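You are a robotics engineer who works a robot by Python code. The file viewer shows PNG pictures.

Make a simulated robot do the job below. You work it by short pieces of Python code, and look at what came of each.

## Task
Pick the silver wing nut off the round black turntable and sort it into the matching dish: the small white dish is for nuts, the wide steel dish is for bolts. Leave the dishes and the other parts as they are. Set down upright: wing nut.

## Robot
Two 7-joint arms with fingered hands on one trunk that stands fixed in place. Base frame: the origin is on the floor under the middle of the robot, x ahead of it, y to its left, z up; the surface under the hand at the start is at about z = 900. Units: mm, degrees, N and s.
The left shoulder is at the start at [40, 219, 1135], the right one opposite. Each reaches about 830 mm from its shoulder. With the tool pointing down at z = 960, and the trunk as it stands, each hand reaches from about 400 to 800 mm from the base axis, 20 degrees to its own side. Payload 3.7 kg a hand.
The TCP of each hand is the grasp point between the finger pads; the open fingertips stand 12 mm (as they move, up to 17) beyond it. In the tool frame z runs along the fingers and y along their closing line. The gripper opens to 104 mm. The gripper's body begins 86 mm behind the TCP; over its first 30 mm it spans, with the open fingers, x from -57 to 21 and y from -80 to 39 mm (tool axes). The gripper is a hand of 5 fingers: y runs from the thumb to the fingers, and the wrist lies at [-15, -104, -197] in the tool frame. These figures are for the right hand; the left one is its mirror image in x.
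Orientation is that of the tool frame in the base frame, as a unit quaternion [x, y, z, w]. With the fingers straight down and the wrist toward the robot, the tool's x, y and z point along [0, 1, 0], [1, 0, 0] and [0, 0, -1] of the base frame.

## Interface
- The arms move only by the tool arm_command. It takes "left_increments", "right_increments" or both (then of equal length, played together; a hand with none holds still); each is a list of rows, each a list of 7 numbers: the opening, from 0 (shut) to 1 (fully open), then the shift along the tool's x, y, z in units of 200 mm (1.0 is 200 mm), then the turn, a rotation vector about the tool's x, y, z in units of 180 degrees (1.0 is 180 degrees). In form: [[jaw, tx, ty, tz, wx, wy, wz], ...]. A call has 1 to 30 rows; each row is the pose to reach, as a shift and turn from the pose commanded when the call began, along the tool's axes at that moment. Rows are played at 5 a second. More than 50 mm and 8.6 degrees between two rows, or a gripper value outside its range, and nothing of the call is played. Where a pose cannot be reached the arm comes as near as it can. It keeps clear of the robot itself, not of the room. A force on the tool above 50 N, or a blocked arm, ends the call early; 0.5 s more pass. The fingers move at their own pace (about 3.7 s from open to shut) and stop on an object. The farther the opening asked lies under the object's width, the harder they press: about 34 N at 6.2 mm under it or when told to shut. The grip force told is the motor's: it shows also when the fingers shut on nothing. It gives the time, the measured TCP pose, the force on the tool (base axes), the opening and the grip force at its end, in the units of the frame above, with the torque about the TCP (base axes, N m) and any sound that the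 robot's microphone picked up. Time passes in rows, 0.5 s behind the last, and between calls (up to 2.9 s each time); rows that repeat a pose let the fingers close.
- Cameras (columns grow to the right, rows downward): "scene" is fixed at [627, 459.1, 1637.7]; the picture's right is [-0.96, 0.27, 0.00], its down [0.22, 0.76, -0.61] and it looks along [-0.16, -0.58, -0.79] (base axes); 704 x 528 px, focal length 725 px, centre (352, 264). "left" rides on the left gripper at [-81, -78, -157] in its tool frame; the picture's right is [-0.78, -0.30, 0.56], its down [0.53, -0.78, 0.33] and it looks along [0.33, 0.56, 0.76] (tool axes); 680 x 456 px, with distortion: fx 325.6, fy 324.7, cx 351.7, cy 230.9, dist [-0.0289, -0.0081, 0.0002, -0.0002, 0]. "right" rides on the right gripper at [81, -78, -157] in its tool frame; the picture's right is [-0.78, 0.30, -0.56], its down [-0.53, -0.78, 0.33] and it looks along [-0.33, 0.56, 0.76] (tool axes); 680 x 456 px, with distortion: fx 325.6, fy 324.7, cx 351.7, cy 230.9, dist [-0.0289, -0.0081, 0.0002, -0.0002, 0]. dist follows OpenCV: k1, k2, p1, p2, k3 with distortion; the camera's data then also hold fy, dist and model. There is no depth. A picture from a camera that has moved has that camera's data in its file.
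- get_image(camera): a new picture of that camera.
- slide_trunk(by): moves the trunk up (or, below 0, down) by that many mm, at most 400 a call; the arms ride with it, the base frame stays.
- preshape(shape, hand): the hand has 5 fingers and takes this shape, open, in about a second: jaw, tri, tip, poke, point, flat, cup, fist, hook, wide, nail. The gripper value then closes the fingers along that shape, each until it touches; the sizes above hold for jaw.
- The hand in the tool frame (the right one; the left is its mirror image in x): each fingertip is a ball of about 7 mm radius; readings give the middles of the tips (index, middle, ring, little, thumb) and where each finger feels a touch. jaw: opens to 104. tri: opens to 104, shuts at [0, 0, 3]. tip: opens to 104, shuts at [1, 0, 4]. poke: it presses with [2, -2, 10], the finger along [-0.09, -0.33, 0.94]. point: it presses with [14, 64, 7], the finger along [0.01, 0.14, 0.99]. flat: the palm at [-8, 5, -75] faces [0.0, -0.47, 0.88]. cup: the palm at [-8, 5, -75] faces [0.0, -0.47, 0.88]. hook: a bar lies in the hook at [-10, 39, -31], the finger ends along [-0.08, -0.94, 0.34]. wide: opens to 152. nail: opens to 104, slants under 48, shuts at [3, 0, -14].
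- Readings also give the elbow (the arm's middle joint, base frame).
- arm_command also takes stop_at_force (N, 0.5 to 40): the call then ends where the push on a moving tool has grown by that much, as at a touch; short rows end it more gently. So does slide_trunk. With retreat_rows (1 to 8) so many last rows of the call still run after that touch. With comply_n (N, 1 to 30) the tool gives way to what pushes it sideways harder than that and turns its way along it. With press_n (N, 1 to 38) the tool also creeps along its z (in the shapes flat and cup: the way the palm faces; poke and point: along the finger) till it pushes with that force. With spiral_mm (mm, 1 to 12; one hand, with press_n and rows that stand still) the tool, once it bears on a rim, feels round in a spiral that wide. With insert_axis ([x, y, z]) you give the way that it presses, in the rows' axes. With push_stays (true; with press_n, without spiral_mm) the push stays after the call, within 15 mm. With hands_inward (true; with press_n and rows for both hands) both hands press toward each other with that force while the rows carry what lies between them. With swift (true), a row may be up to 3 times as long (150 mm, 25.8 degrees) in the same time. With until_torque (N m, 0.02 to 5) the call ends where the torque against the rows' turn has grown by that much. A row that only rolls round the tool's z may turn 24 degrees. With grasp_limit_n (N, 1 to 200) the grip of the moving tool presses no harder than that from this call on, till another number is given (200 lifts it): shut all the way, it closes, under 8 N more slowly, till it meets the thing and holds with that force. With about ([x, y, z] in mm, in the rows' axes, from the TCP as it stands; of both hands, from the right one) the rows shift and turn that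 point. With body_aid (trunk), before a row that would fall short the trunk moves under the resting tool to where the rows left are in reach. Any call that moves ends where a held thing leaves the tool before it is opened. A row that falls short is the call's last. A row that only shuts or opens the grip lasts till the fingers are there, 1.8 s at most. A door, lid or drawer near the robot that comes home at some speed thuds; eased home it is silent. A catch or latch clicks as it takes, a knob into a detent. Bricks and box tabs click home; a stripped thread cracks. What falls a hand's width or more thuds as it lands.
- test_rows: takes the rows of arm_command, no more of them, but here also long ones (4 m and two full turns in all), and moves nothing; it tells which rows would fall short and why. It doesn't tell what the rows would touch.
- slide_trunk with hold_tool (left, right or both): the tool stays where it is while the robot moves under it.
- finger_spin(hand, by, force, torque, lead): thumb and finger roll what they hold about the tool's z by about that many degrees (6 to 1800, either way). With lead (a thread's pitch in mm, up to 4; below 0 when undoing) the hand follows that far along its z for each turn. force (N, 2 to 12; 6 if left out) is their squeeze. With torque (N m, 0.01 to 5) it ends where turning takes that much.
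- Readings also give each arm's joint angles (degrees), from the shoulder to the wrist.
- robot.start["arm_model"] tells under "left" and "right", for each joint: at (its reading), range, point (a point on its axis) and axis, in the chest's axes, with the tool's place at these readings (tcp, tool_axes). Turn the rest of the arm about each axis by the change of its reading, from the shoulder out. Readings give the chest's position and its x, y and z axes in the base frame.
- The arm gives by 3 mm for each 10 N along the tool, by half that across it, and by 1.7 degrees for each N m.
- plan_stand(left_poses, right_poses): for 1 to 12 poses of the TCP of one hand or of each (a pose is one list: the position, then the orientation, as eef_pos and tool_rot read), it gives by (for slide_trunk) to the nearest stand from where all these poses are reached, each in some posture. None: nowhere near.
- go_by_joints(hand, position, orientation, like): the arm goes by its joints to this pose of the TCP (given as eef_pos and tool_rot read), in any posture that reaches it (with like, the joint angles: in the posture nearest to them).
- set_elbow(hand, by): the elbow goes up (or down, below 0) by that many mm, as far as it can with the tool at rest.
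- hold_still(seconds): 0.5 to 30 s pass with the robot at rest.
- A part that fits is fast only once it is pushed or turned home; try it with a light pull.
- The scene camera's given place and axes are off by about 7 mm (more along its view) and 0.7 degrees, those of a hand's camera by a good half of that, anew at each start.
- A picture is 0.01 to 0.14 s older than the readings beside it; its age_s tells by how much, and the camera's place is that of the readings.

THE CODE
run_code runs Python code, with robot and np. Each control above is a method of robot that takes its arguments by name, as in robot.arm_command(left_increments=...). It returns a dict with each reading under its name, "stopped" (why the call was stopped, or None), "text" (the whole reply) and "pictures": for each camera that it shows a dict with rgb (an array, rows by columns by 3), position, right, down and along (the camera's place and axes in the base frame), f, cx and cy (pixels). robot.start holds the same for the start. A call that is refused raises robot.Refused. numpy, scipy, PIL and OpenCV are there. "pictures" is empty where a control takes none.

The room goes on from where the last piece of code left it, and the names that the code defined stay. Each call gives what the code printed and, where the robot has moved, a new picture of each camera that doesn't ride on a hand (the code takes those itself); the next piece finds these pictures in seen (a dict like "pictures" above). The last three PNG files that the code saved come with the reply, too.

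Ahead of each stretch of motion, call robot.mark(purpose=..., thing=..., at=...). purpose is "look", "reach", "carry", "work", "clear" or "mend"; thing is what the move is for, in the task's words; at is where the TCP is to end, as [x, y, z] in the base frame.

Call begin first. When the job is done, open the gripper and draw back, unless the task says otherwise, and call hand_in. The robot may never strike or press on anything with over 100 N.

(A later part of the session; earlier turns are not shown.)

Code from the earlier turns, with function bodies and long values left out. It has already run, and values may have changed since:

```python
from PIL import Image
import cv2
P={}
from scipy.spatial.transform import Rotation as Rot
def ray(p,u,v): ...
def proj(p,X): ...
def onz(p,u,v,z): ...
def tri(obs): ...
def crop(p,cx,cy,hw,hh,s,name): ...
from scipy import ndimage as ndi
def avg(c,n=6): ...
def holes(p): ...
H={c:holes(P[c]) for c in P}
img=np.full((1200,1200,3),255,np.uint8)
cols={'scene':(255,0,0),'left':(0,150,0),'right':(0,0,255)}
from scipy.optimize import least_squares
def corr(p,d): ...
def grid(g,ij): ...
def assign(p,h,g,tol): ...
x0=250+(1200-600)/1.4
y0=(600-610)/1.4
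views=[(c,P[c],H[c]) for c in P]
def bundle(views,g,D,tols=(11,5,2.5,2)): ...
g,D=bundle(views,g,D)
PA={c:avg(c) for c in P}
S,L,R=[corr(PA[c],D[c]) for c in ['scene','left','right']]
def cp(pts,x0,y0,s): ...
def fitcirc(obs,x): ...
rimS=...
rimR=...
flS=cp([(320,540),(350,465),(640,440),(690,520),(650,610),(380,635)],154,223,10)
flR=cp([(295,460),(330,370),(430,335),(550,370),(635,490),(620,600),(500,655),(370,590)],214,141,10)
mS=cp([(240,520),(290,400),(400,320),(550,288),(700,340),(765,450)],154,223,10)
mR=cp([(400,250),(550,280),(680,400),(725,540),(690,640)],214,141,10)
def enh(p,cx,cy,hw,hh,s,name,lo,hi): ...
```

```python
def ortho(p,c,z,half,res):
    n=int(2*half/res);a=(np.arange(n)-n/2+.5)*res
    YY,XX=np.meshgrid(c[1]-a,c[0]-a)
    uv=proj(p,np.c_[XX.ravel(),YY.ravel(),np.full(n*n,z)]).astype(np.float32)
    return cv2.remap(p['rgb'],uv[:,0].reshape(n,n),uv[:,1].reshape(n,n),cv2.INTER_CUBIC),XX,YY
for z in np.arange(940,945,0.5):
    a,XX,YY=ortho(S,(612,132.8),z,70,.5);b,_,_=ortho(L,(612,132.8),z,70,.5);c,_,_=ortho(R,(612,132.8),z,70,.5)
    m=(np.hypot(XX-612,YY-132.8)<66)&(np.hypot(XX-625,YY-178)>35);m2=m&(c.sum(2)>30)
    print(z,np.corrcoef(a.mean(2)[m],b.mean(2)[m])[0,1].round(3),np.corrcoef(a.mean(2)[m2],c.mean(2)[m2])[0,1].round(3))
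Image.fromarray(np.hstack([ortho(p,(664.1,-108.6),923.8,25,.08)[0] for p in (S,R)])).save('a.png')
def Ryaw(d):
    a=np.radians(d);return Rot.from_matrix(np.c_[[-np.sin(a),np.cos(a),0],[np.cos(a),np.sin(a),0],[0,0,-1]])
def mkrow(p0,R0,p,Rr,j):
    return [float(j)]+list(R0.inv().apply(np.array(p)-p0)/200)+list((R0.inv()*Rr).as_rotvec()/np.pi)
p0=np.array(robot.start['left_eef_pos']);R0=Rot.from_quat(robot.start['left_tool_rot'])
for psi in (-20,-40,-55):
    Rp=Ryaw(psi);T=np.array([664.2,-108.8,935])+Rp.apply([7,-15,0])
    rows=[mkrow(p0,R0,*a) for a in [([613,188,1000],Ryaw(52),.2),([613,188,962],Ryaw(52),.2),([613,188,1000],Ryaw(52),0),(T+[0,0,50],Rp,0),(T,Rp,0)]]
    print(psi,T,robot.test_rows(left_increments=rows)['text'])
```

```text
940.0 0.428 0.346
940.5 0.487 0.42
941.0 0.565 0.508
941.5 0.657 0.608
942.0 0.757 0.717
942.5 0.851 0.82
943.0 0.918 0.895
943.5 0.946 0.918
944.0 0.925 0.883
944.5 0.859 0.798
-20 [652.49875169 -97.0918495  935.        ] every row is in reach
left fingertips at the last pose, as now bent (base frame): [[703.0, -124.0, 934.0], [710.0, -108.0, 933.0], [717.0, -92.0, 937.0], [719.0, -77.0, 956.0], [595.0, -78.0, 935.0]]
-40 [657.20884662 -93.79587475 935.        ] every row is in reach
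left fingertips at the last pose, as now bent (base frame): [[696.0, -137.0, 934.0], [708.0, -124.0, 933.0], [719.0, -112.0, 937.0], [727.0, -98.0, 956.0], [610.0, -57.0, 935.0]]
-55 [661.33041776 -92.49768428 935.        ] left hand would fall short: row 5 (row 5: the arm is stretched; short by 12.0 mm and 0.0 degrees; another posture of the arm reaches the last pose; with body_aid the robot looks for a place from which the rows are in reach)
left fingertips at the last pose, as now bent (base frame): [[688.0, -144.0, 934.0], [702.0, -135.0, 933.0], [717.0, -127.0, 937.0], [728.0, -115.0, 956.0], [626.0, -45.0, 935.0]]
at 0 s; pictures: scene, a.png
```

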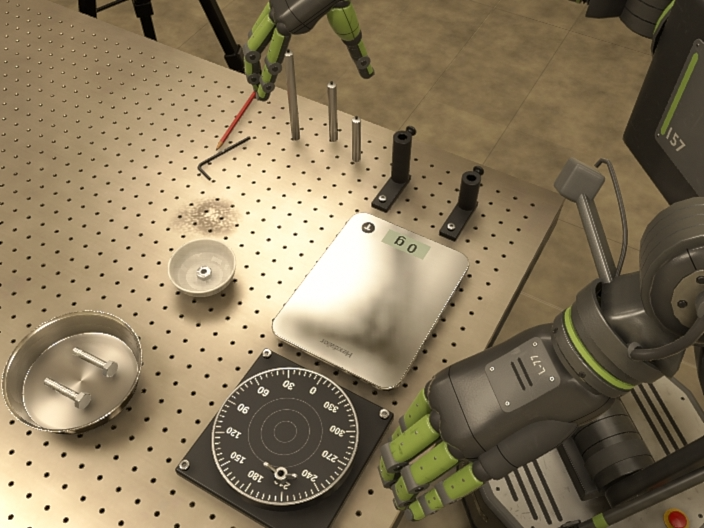

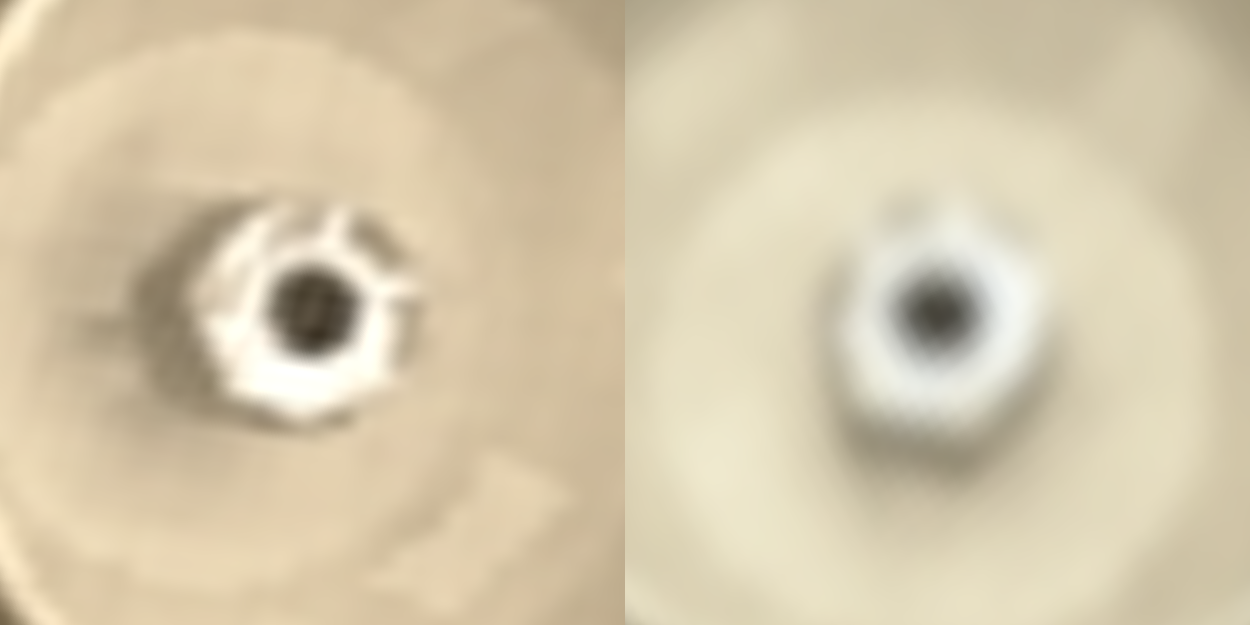

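```python
from scipy.spatial.transform import Slerp
cmd={'p':p0.copy(),'R':R0}
def show(r,h='left'):
    print({k:r[k] for k in r if k.startswith(h) or k in('stopped','clock','chest position')})
def ease(n):
    t=np.arange(1,n+1)/n;return t*t*(3-2*t)
def bez(pts,s):
    pts=[np.array(p,float) for p in pts]
    while len(pts)>1: pts=[a+(b-a)*s for a,b in zip(pts,pts[1:])]
    return pts[0]
def plan(pts,R1,n,j,rs=(0,1)):
    sl=Slerp([0,1],Rot.concatenate([cmd['R'],R1]))
    return [mkrow(cmd['p'],cmd['R'],bez([cmd['p']]+list(pts),s),sl(float(np.clip((s-rs[0])/(rs[1]-rs[0]),0,1))),j) for s in ease(n)]
def go(pts,R1,n,j,rs=(0,1),**kw):
    r=robot.arm_command(left_increments=plan(pts,R1,n,j,rs),**kw)
    if r['stopped']: cmd['p']=np.array(r['left_eef_pos']);cmd['R']=Rot.from_quat(r['left_tool_rot'])
    else: cmd['p']=np.array(pts[-1],float);cmd['R']=R1
    show(r);return r
robot.mark(purpose='reach',thing='silver wing nut',at=[614,187,961])
r=robot.preshape(shape='tip',hand='left');show(r)
r=go([[614,187,1070],[614,187,992]],Ryaw(52),16,0.17)
print(r['text'])
L1raw=avg('left');S1raw=avg('scene');R1raw=avg('right');r1=r
Image.fromarray(L1raw['rgb']).resize((1360,912),Image.BICUBIC).save('a.png')
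Image.fromarray(R1raw['rgb']).resize((1360,912),Image.BICUBIC).save('b.png')
```

```text
{'stopped': None, 'clock': 0.9, 'left_eef_pos': [486.1, 267.3, 1127.0], 'left_tool_rot': [0.707, 0.707, 0.0, -0.001], 'left_force': [-0.8, -0.6, -0.7], 'left_moment': [0.02, -0.01, 0.01], 'left_grip_width': 103.7, 'left_gripper_force': 0.0, 'left_shape': 'tip', 'left_fingertips': [[-0.1, 57.7, 3.3], [9.1, -4.2, -41.6], [25.0, -8.0, -50.8], [36.6, -9.1, -55.8], [0.0, -58.6, 2.2]], 'left_joint angles': [82.8, 49.9, -40.4, 107.4, 67.0, -109.0, 41.6], 'left_elbow': [253.1, 450.8, 1124.6], 'chest position': [2.1, 0.6, 1135.2]}
{'stopped': None, 'clock': 5.2, 'left_eef_pos': [611.2, 187.0, 992.7], 'left_tool_rot': [0.326, 0.946, 0.0, 0.001], 'left_force': [-0.1, 0.0, -0.8], 'left_moment': [0.01, -0.04, 0.0], 'left_grip_width': 16.9, 'left_gripper_force': 0.0, 'left_shape': 'tip', 'left_fingertips': [[0.1, 16.6, 3.1], [9.5, -4.0, -46.9], [24.6, -6.7, -55.4], [37.3, -8.1, -60.7], [0.3, -17.1, 3.0]], 'left_joint angles': [82.3, 21.2, -65.3, 75.5, 37.3, -112.4, 88.2], 'left_elbow': [342.0, 317.4, 1105.1], "left joints allow a turn about the tool's z of": [150.0, -50.0], 'chest position': [4.3, 0.3, 1134.2]}
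clock: 5.2
left_eef_pos: [611.2, 187.0, 992.7]
left_tool_rot: [0.326, 0.946, 0.0, 0.001]
left_force: [-0.1, 0.0, -0.8]
left_moment: [0.01, -0.04, 0.0]
left_grip_width: 16.9
left_gripper_force: 0.0
left_shape: tip
left_fingertips: [[0.1, 16.6, 3.1], [9.5, -4.0, -46.9], [24.6, -6.7, -55.4], [37.3, -8.1, -60.7], [0.3, -17.1, 3.0]]
left_joint angles: [82.3, 21.2, -65.3, 75.5, 37.3, -112.4, 88.2]
left_elbow: [342.0, 317.4, 1105.1]
right_eef_pos: [498.3, -175.9, 1128.0]
right_tool_rot: [0.706, 0.708, -0.001, 0.0]
right_force: [-0.1, 0.0, 0.5]
right_moment: [0.03, -0.01, 0.01]
right_grip_width: 103.8
right_gripper_force: 0.1
right_shape: jaw
right_fingertips: [[5.8, 57.9, 2.6], [-10.8, 58.9, 4.8], [-27.6, 59.3, 0.1], [-43.0, 56.8, -18.4], [0.3, -59.0, 2.3]]
right_joint angles: [93.7, 40.1, -56.4, 105.6, -111.9, 105.8, -125.2]
right_elbow: [292.2, -413.2, 1162.1]
left joints allow a turn about the tool's z of: [150.0, -50.0]
trunk travel left (down, up): [-372.0, 100.0]
chest position: [4.3, 0.3, 1134.2]
chest axes: [[1.0, 0.0, -0.0028], [0.0, 1.0, 0.0004], [0.0028, -0.0004, 1.0]]
at 5 s; pictures: scene, a.png, b.png
```

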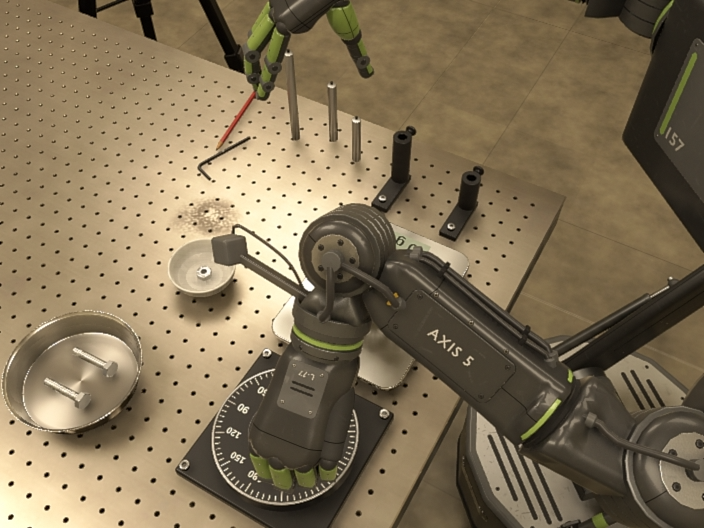

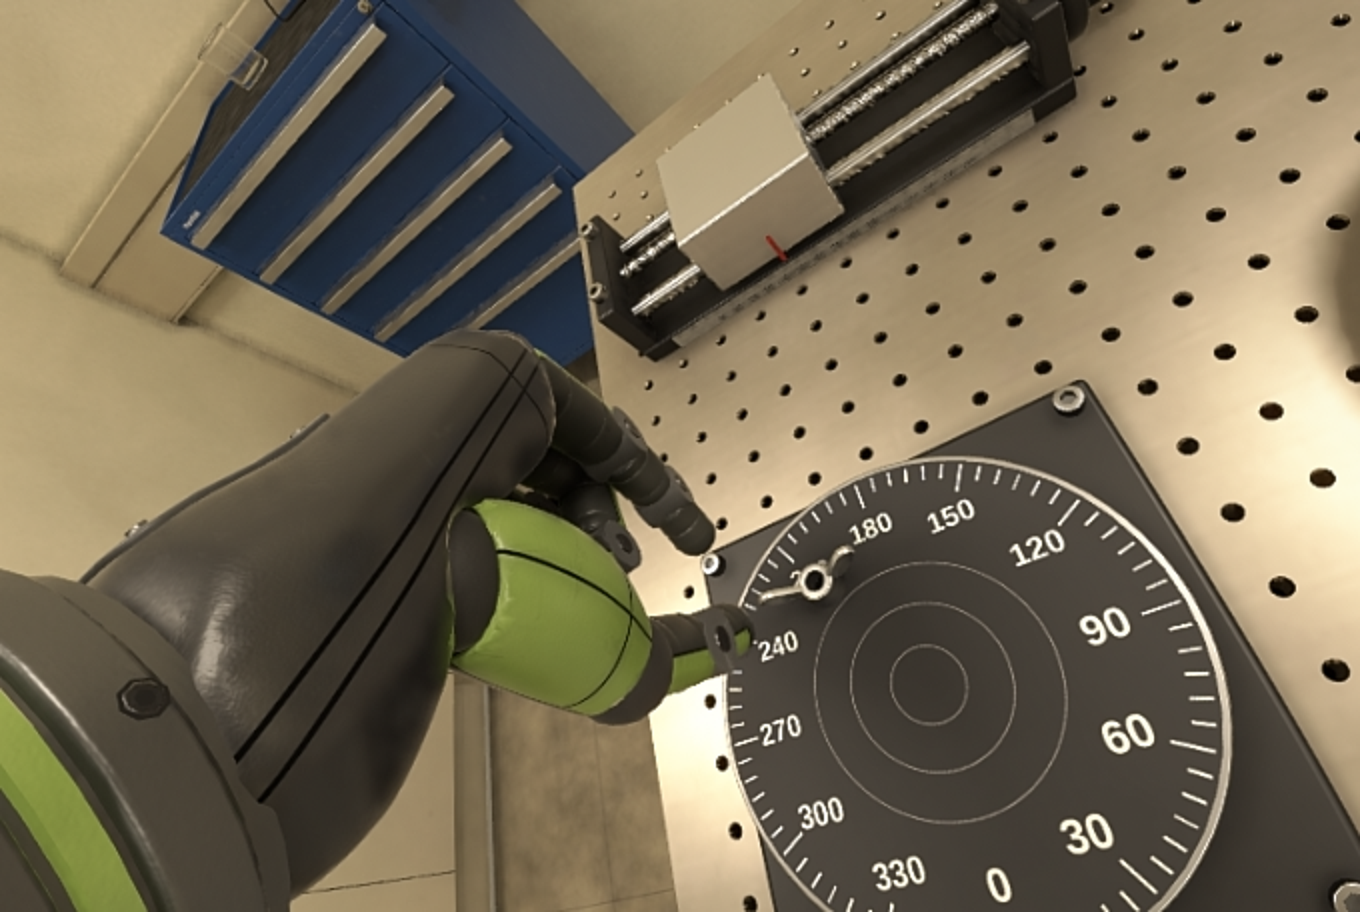

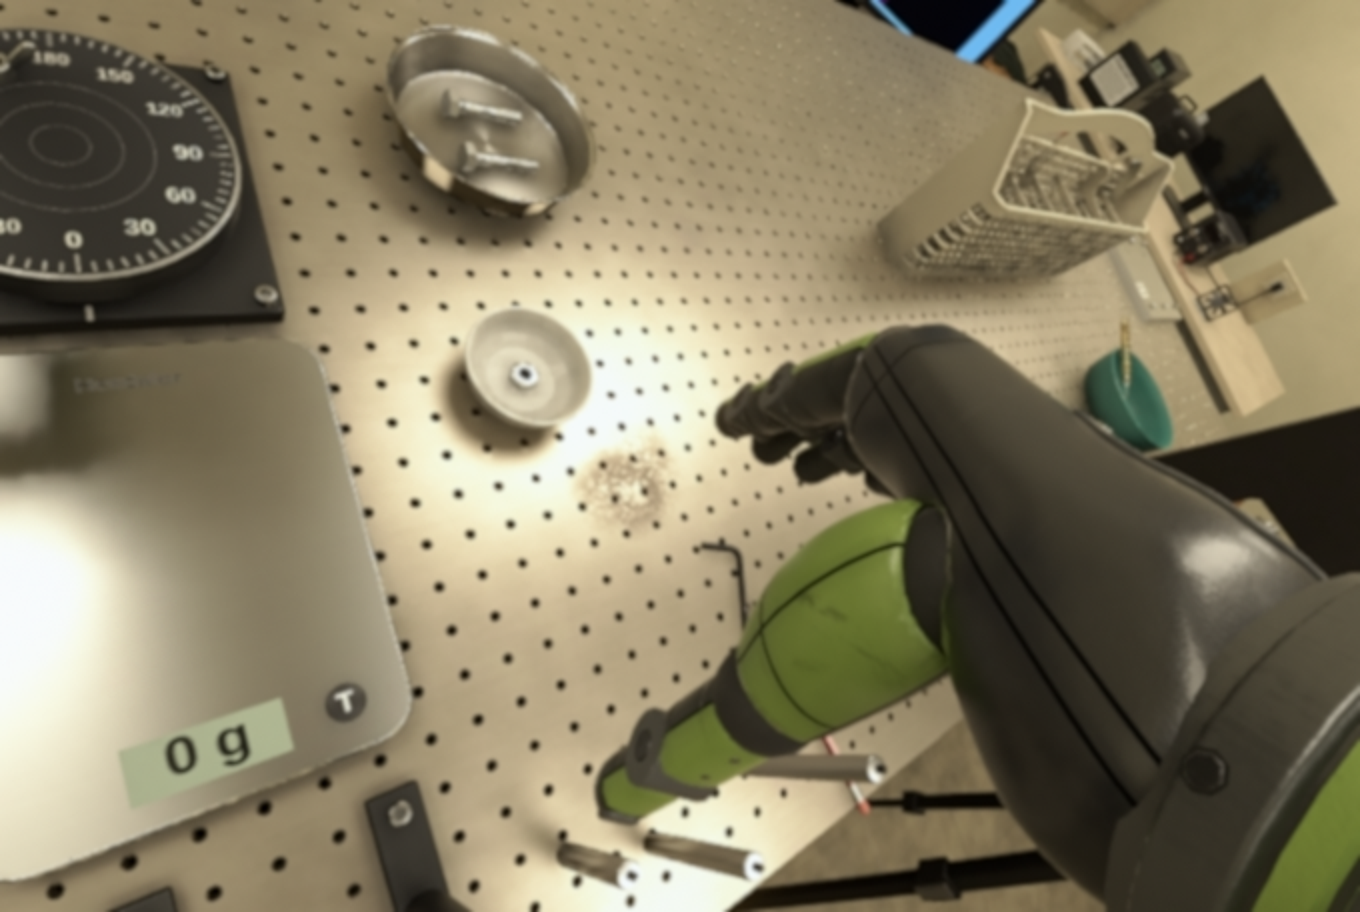

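```python
def holes2(p):
    g=p['rgb'].astype(float).mean(2)
    bg=ndi.median_filter(g,size=27)
    r=(bg-g)/(bg+1)
    m=(r>0.35)&(bg>95)
    lab,n=ndi.label(m);out=[]
    for i,sl in enumerate(ndi.find_objects(lab)):
        a=(lab[sl]==i+1).sum();h=sl[0].stop-sl[0].start;w=sl[1].stop-sl[1].start
        if a<6 or a>260 or max(h,w)>20 or a<0.55*h*w: continue
        y0,y1,x0,x1=sl[0].start-2,sl[0].stop+2,sl[1].start-2,sl[1].stop+2
        if y0<0 or x0<0 or y1>g.shape[0] or x1>g.shape[1]: continue
        W=np.clip(r[y0:y1,x0:x1]-0.12,0,.5)
        yy,xx=np.mgrid[y0:y1,x0:x1]
        out.append([(W*xx).sum()/W.sum(),(W*yy).sum()/W.sum()])
    return np.array(out)
def pnp(praw,d0):
    h=holes2(praw);d=d0.copy()
    for tol in (8,3,1.5):
        hh,ij=assign(corr(praw,d),h,g,tol)
        s=least_squares(lambda d:(proj(corr(praw,d),grid(g,ij))-hh).ravel(),d,loss='cauchy',f_scale=.3);d=s.x
    print('pnp',len(hh),np.median(np.abs(s.fun)).round(2),d.round(2))
    return corr(praw,d),d
L1,d1=pnp(L1raw,D['left']);print(D['left'].round(2), (L1['position']-corr(L1raw,D['left'])['position']).round(2))
R1,_=pnp(R1raw,D['right'])
def over(p,cx,cy,hw,hh,s,name,pts=(),balls=(),lines=()):
    a=cv2.resize(p['rgb'][cy-hh:cy+hh,cx-hw:cx+hw],None,fx=s,fy=s,interpolation=cv2.INTER_CUBIC)
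    a=np.ascontiguousarray((255*(a/255.)**.7).astype(np.uint8))
    T=lambda q,X:((proj(q,X)-[cx-hw,cy-hh]+.5)*s).round().astype(np.int32)
    for q,X in pts: cv2.circle(a,tuple(map(int,T(q,X)[0])),3,(255,0,0),-1)
    for q,X,rad in balls: cv2.circle(a,tuple(map(int,T(q,X)[0])),int(rad*q['f']/((X-q['position'])@q['along'])*s),(0,255,255),1)
    for q,X in lines: cv2.polylines(a,[T(q,X)],False,(255,0,255),1)
    Image.fromarray(a).save(name)
def tips(r):
    Rr=Rot.from_quat(r['left_tool_rot']);return [np.array(r['left_eef_pos'])+Rr.apply(r['left_fingertips'][i]) for i in (0,4)]
Lc=corr(L1raw,D['left'])
over(L1,370,290,70,60,8,'a.png',pts=[(L1,np.array(x)) for x in ([625.5,178,951.3],[637.7,168.9,961.3],[613.1,188.2,961.4])],balls=[(Lc,t,7) for t in tips(r1)])
over(L1,402,288,32,24,18,'b.png')
```

```text
pnp 76 0.05 [ 1.52  1.75 -4.28  0.41 -0.32 -0.15]
[ 0.82 -1.56 -0.79  0.4  -0.28 -0.06] [-2.94 -3.69  1.17]
pnp 136 0.06 [-1.95 -2.41 -2.01  0.21 -0.19  0.42]
at 5 s; pictures: a.png, b.png
```

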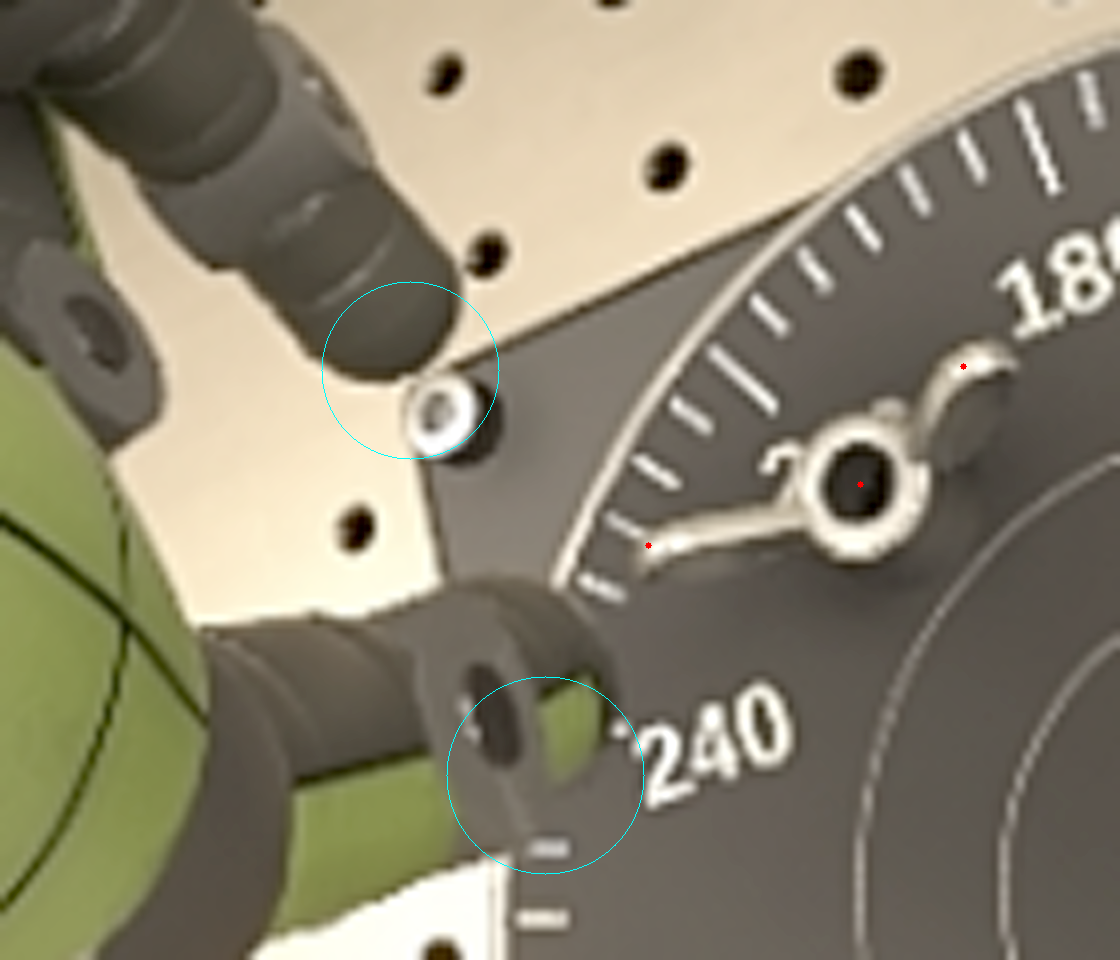

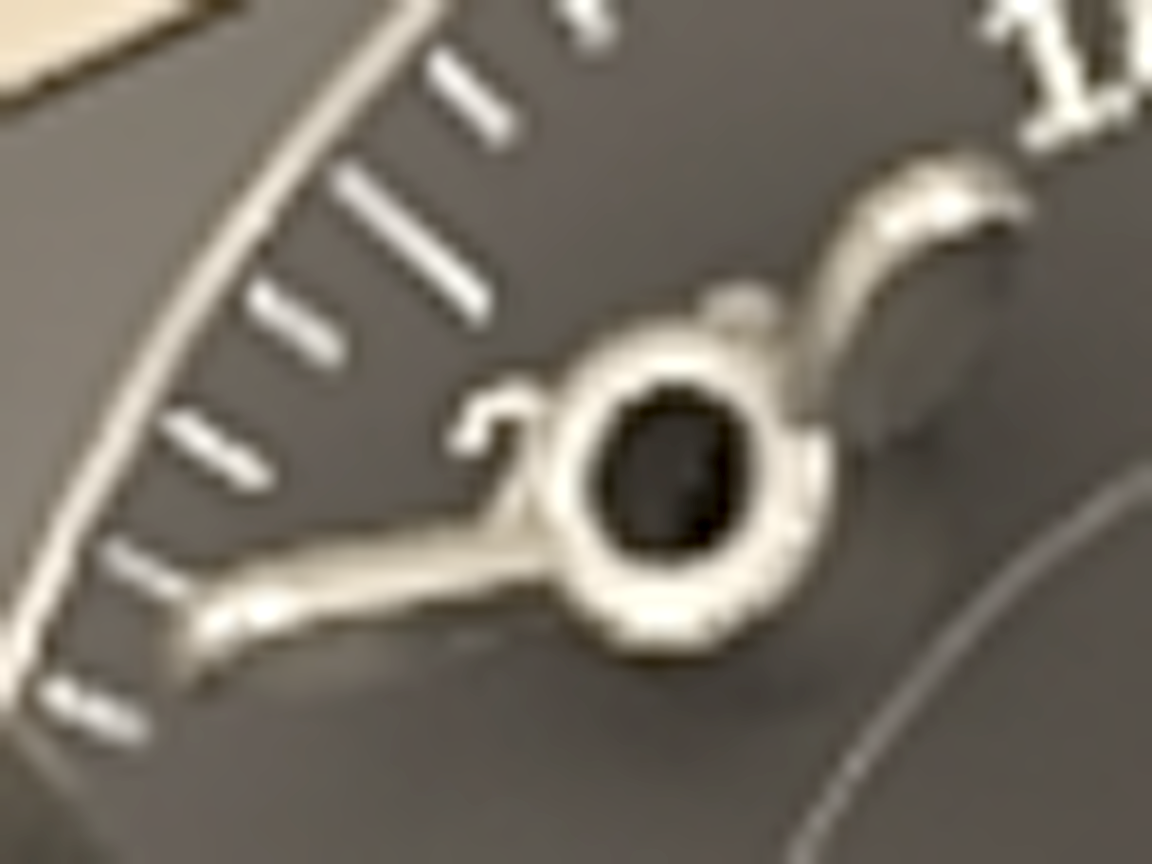

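```python
def alltips(r,h):
    Rr=Rot.from_quat(r[h+'_tool_rot']);return [np.array(r[h+'_eef_pos'])+Rr.apply(t) for t in r[h+'_fingertips']]
q=corr(PA['left'],d1)
over(q,310,220,40,30,12,'a.png',balls=[(q,t,7) for t in alltips(robot.start,'left')])
over(q,380,385,40,35,12,'b.png',balls=[(q,t,7) for t in alltips(robot.start,'left')])
over(L1,355,295,40,50,10,'c.png',balls=[(L1,t,7) for t in tips(r1)])
for p,r in ((PA['left'],robot.start),(L1raw,r1)):
    print(Rot.from_quat(r['left_tool_rot']).inv().apply(p['position']-np.array(r['left_eef_pos'])))
rr=robot.get_image(camera='left');print(rr['text'])
```

```text
[ -81.2780749   -80.0219251  -156.90209063]
[ -81.94036464  -76.20088914 -158.89509475]
taken
at 5 s; pictures: a.png, b.png, c.png
```

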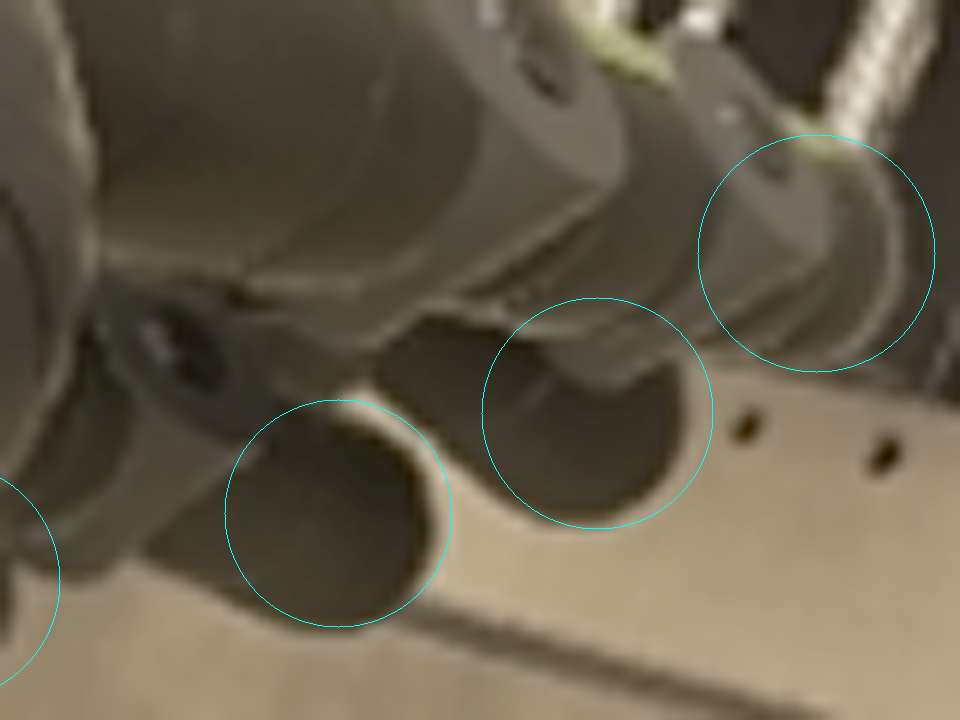

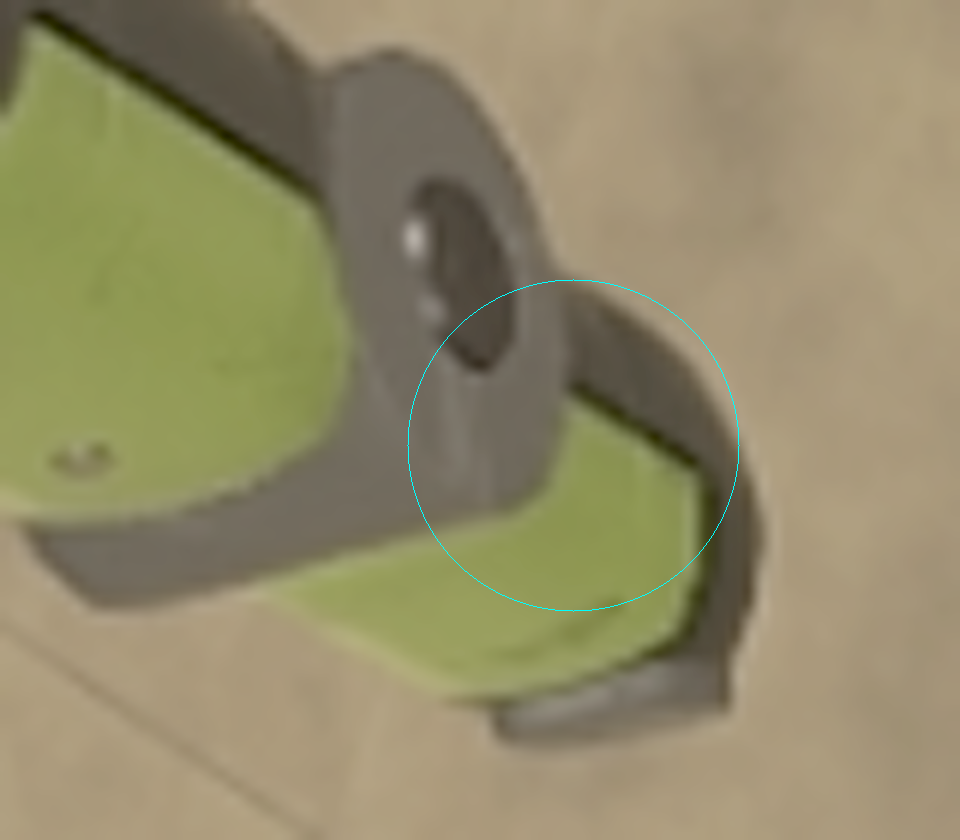

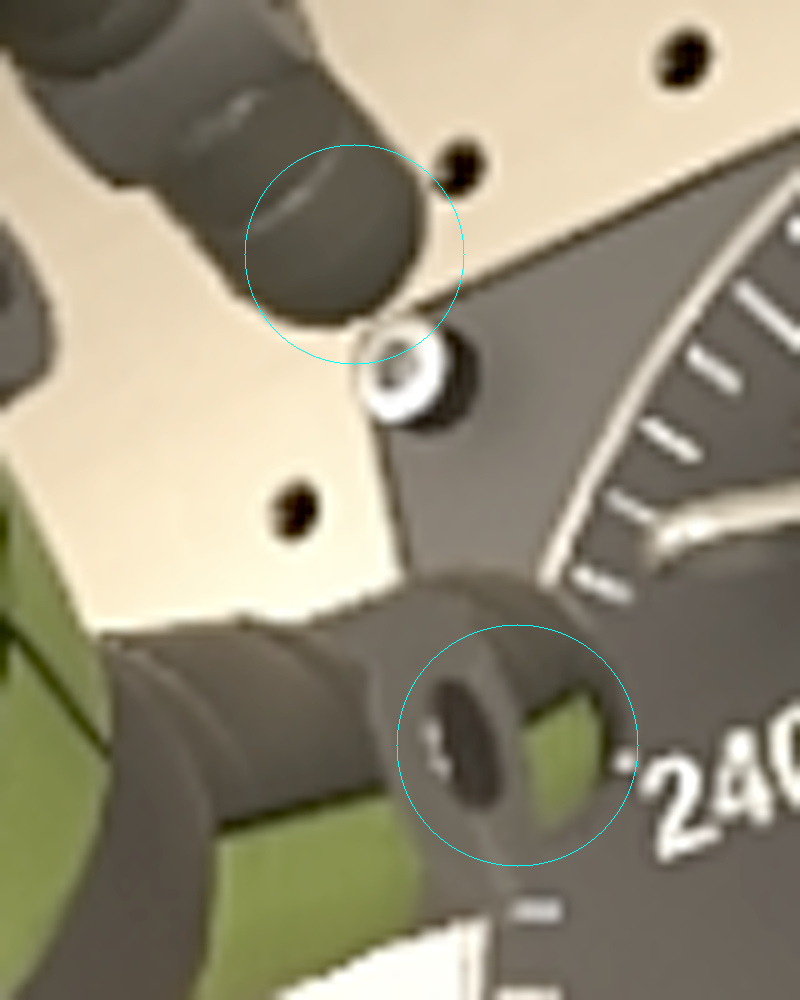

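```python
print(rr.keys())
def camtool(p,r):
    Ri=Rot.from_quat(r['left_tool_rot']).inv();return np.array([Ri.apply(p[k]) for k in('right','down','along')])
Am=(camtool(PA['left'],robot.start)+camtool(L1raw,r1))/2;print(Am, camtool(L1raw,r1)-Am)
CT=dict(L1raw);CT['position']=np.array([-81.,-78,-157]);CT['right'],CT['down'],CT['along']=Am
ft=robot.start['left_fingertips'];f1=r1['left_fingertips']
X=np.array([ft[0],ft[1],ft[2],[0,-59.2,2.2],f1[0],f1[4]])
U=np.vstack([cp([(785,255),(572,405),(322,520)],270,190,12),cp([(580,520)],340,350,12),cp([(322,220),(482,712)],315,245,10)])
print((proj(corr(CT,np.zeros(6)),X)-U).round(1))
sg=np.array([1,1,1,2,1,1.5])[:,None]
s=least_squares(lambda d:np.r_[((proj(corr(CT,d),X)-U)/sg).ravel(),d[:3]/[3,3,4],(d[3:]-[.4,-.3,-.1])/.12],np.zeros(6))
dm=s.x;print(dm.round(2),np.sqrt(np.diag(np.linalg.inv(s.jac.T@s.jac))).round(2));CM=corr(CT,dm);print((proj(CM,X)-U).round(1))
def toolpose(Lw):
    Rw=np.c_[Lw['right'],Lw['down'],Lw['along']]@np.c_[CM['right'],CM['down'],CM['along']].T
    return Lw['position']-Rw@CM['position'],Rot.from_matrix(Rw)
for Lw in (L,L1):
    t,Rw=toolpose(Lw);print(t.round(1),Rw.as_matrix().round(3))
print(robot.test_rows(left_increments=[[.17,0,0,0,0,0,0]])['text'])
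hub=tri([(S,280.43,472.79),(L,462.86,178.43),(L1,*cp([(670,480)],370,264,18)[0])]);print(hub)
# wing plane rectified
hubxy=np.array([625.4,178.1,943.4]);w=np.array([np.cos(np.radians(-38)),np.sin(np.radians(-38)),0]);nrm=np.array([-w[1],w[0],0])
def rect(p,off,lo,hi):
    a=np.arange(-25,25,.05);b=np.arange(23,-3,-.05);A,B=np.meshgrid(a,b)
    Xw=hubxy+A.reshape(-1,1)*w+B.reshape(-1,1)*[0,0,1]+off*nrm
    uv=proj(p,Xw).astype(np.float32)
    im=cv2.remap(p['rgb'].astype(np.float32),uv[:,0].reshape(A.shape),uv[:,1].reshape(A.shape),cv2.INTER_CUBIC)
    im=np.ascontiguousarray(np.clip((im-lo)/(hi-lo)*255,0,255).astype(np.uint8))
    for x in range(-20,21,5):
        for z in range(0,21,5): cv2.circle(im,(int((x+25)*20),int((23-z)*20)),2,(255,0,0),-1)
    return im
Image.fromarray(np.vstack([rect(L1,-1.4,30,110),rect(S,1.4,20,110)])).save('a.png')
```

```text
dict_keys(['stopped', 'text', 'taken', 'pictures'])
[[-0.77681448 -0.29472976  0.5564968 ]
 [ 0.53306257 -0.77814021  0.33207005]
 [ 0.33508259  0.55459077  0.76165757]] [[ 0.00077174 -0.00011598  0.00097882]
 [ 0.00033276 -0.0003104  -0.00128431]
 [ 0.0012603  -0.00058695 -0.00013087]]
[[4.1 1.3]
 [3.1 2.5]
 [1.8 1.4]
 [4.7 3.1]
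 [2.1 1.1]
 [3.1 2.2]]
[ 2.86  2.5  -0.15  0.38 -0.27 -0.09] [0.53 0.55 1.52 0.12 0.12 0.12]
[[ 1.5 -0.2]
 [ 0.7  1. ]
 [-0.6 -0. ]
 [ 0.3  0.7]
 [-1.  -0.8]
 [-0.6 -0. ]]
[ 487.7  266.5 1129.9] [[ 0.001  1.    -0.001]
 [ 1.    -0.001  0.   ]
 [ 0.    -0.001 -1.   ]]
[612.6 186.5 998.9] [[-0.788  0.615  0.001]
 [ 0.615  0.788  0.001]
 [-0.001  0.001 -1.   ]]
every row is in reach
left fingertips at the last pose, as now bent (base frame): [[622.0, 199.0, 990.0], [602.0, 189.0, 1041.0], [588.0, 196.0, 1049.0], [578.0, 203.0, 1055.0], [602.0, 173.0, 991.0]]
(array([625.4, 178. , 951.5]), [0.1, 0.1, 0.1])
at 5 s; pictures: scene, a.png
```

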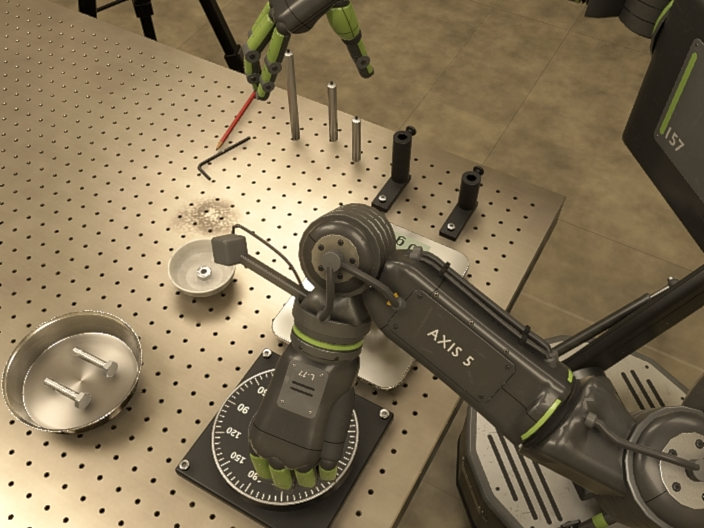

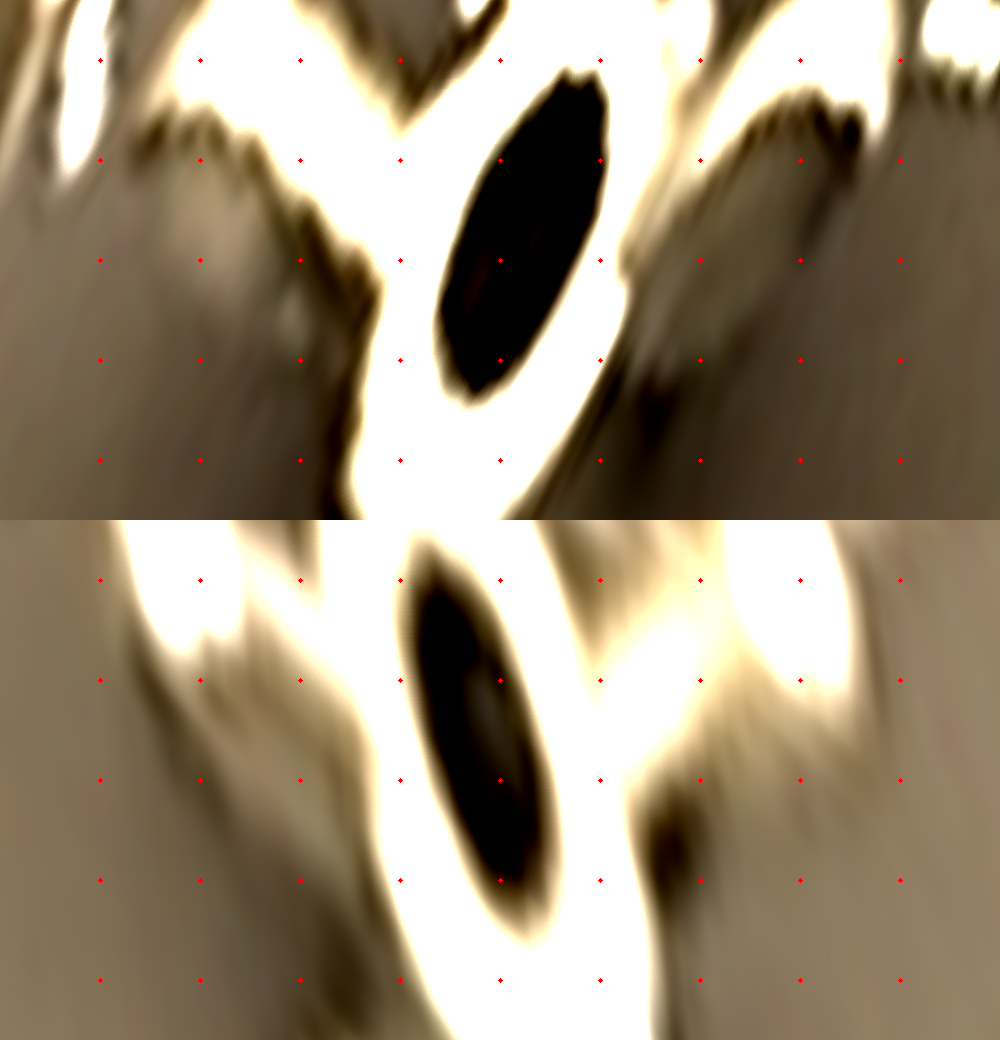

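```python
t,Rw=toolpose(L1)
G=np.array([613.8,187.1,961.3])
robot.mark(purpose='reach',thing='silver wing nut',at=list(np.array(r1['left_eef_pos'])+G-t))
r2=go([cmd['p']+G-t],cmd['R'],8,0.12)
L2raw=avg('left');L2,d2=pnp(L2raw,d1);t2,Rw2=toolpose(L2);print(t2.round(1),Rw2.as_matrix().round(3))
f=r2['left_fingertips']
for i in (0,4):
    X=t2+Rw2.apply(f[i]);print('tip rel nut: along wing, across, up',np.round([(X-hubxy)@-w,(X-hubxy)@nrm,X[2]-943.4],1))
over(L2,370,290,60,50,10,'a.png',balls=[(L2,t2+Rw2.apply(f[i]),rad) for i,rad in((0,7),(4,7.7))])
R2,_=pnp(avg('right'),D['right']);over(R2,40,30,40,30,10,'b.png')
```

```text
{'stopped': None, 'clock': 7.2, 'left_eef_pos': [612.2, 186.9, 956.7], 'left_tool_rot': [0.326, 0.946, 0.001, 0.0], 'left_force': [0.1, 0.1, 0.1], 'left_moment': [0.02, -0.01, 0.02], 'left_grip_width': 10.8, 'left_gripper_force': 0.1, 'left_shape': 'tip', 'left_fingertips': [[-1.3, 13.0, 3.8], [9.5, -4.0, -46.9], [24.6, -6.7, -55.4], [36.0, -8.4, -60.9], [0.1, -14.3, 2.8]], 'left_joint angles': [79.0, 22.0, -67.4, 76.1, 36.6, -109.2, 90.6], 'left_elbow': [336.9, 320.2, 1084.3], "left joints allow a turn about the tool's z of": [150.0, -50.0], 'chest position': [2.7, -1.2, 1133.5]}
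pnp 58 0.07 [ 0.99 -0.43 -4.98  0.41 -0.39 -0.22]
[613.5 187.  961.4] [[-0.789  0.615  0.001]
 [ 0.615  0.789  0.002]
 [ 0.     0.002 -1.   ]]
tip rel nut: along wing, across, up [13.6 12.7 14.2]
tip rel nut: along wing, across, up [ 15.  -14.6  15.1]
pnp 139 0.06 [-1.85 -2.36 -2.07  0.21 -0.19  0.42]
at 7 s; pictures: scene, a.png, b.png
```

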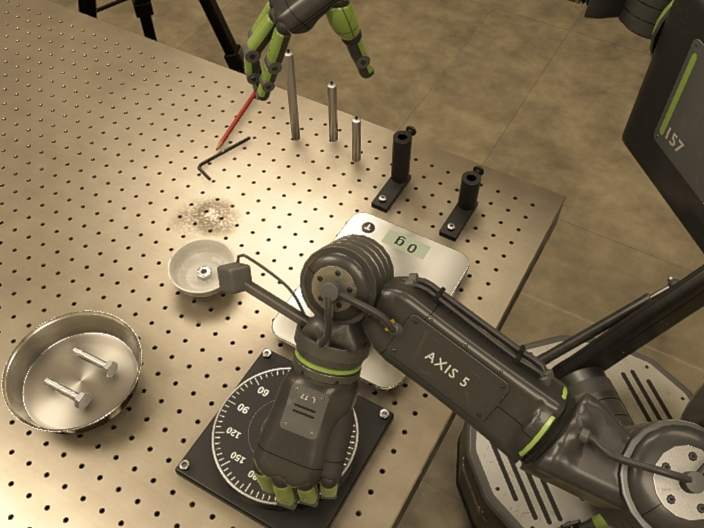

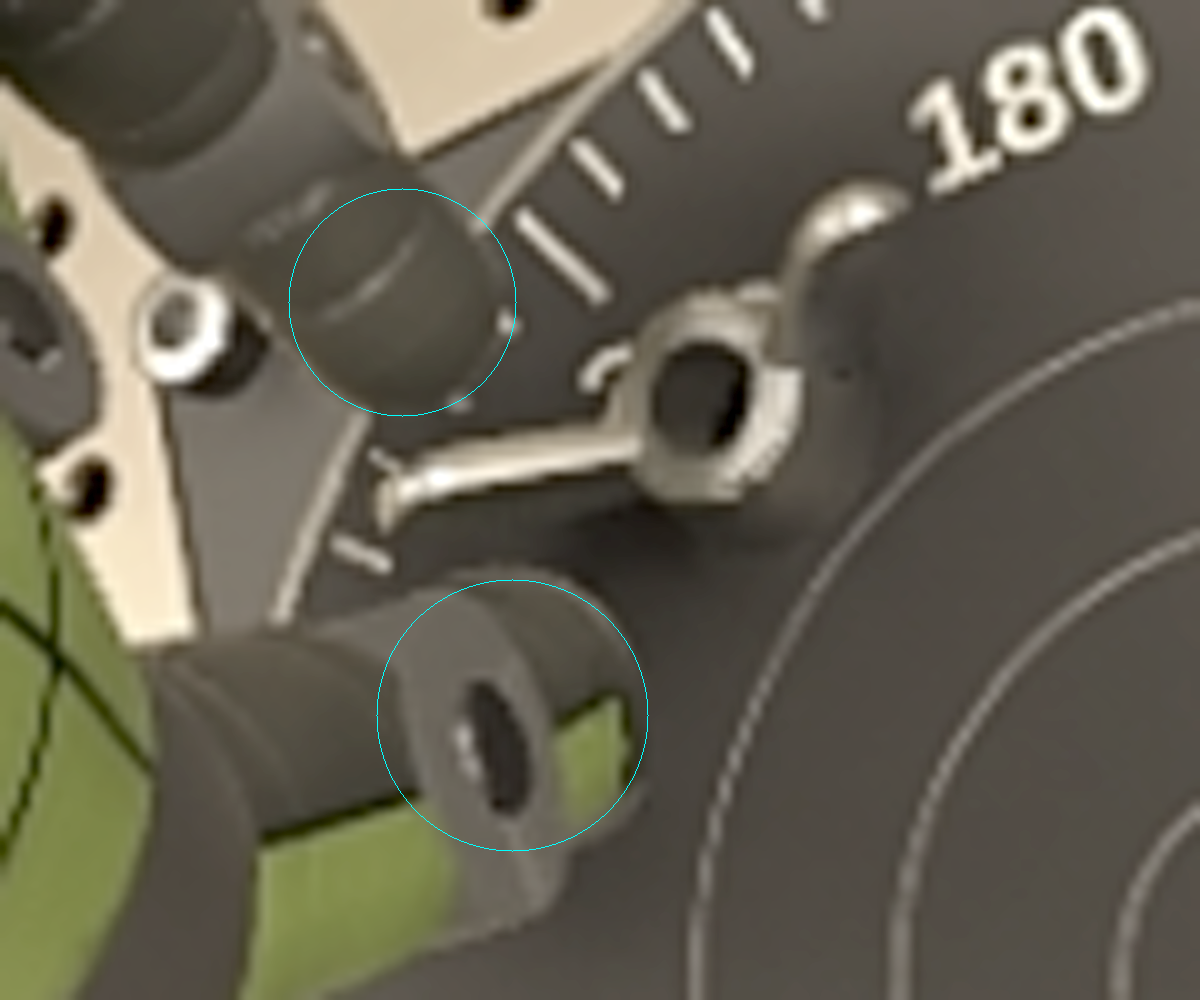

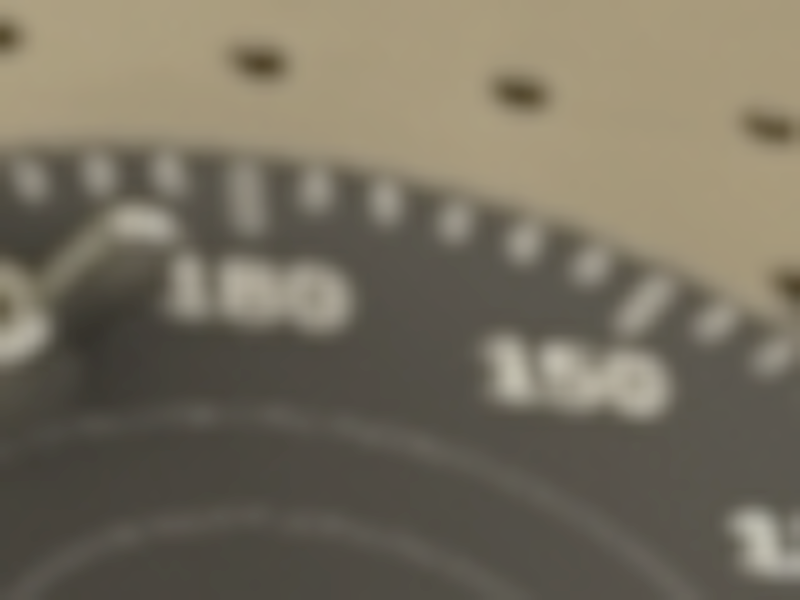

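```python
r3=robot.arm_command(left_increments=[[0,0,0,0,0,0,0]]*2,grasp_limit_n=8);show(r3)
L3raw=avg('left');L3,d3=pnp(L3raw,d1);t3,Rw3=toolpose(L3);print(t3.round(1))
NP=[np.array(x) for x in ([625.4,178,951.5],[637.7,168.9,961.3],[613.1,188.2,961.4])]
f=r3['left_fingertips']
over(L3,370,290,60,50,10,'a.png',pts=[(L3,x) for x in NP],balls=[(L3,t3+Rw3.apply(f[i]),rad) for i,rad in((0,7),(4,7.7))])
R3,_=pnp(avg('right'),D['right']);over(R3,40,30,40,30,10,'b.png',pts=[(R3,x) for x in NP])
```

```text
{'stopped': None, 'clock': 8.3, 'left_eef_pos': [612.2, 186.7, 956.8], 'left_tool_rot': [0.326, 0.946, 0.001, 0.0], 'left_force': [-0.9, -0.3, 0.1], 'left_mean force': [-0.05, 0.06, 0.16], 'left_moment': [-0.05, -0.03, 0.01], 'left_grip_width': 0.4, 'left_gripper_force': 8.3, 'left_shape': 'tip', 'left_fingertips': [[-2.2, 6.1, 3.9], [8.8, -4.3, -50.6], [25.2, -6.9, -58.1], [36.5, -8.2, -65.3], [-0.5, -7.1, 2.8]], 'left_touch': [[-0.9, 1.4, 3.1], None, None, None, [-1.1, -0.7, 2.6]], 'left_joint angles': [79.0, 21.9, -67.4, 76.1, 36.6, -109.2, 90.6], 'left_elbow': [338.0, 319.6, 1082.6], "left joints allow a turn about the tool's z of": [150.0, -50.0], 'chest position': [2.7, -1.2, 1133.5]}
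pnp 59 0.07 [ 1.03 -0.31 -4.89  0.45 -0.4  -0.24]
[613.5 186.8 961.4]
pnp 135 0.06 [-1.95 -2.39 -2.06  0.21 -0.19  0.42]
at 8 s; pictures: scene, a.png, b.png
```

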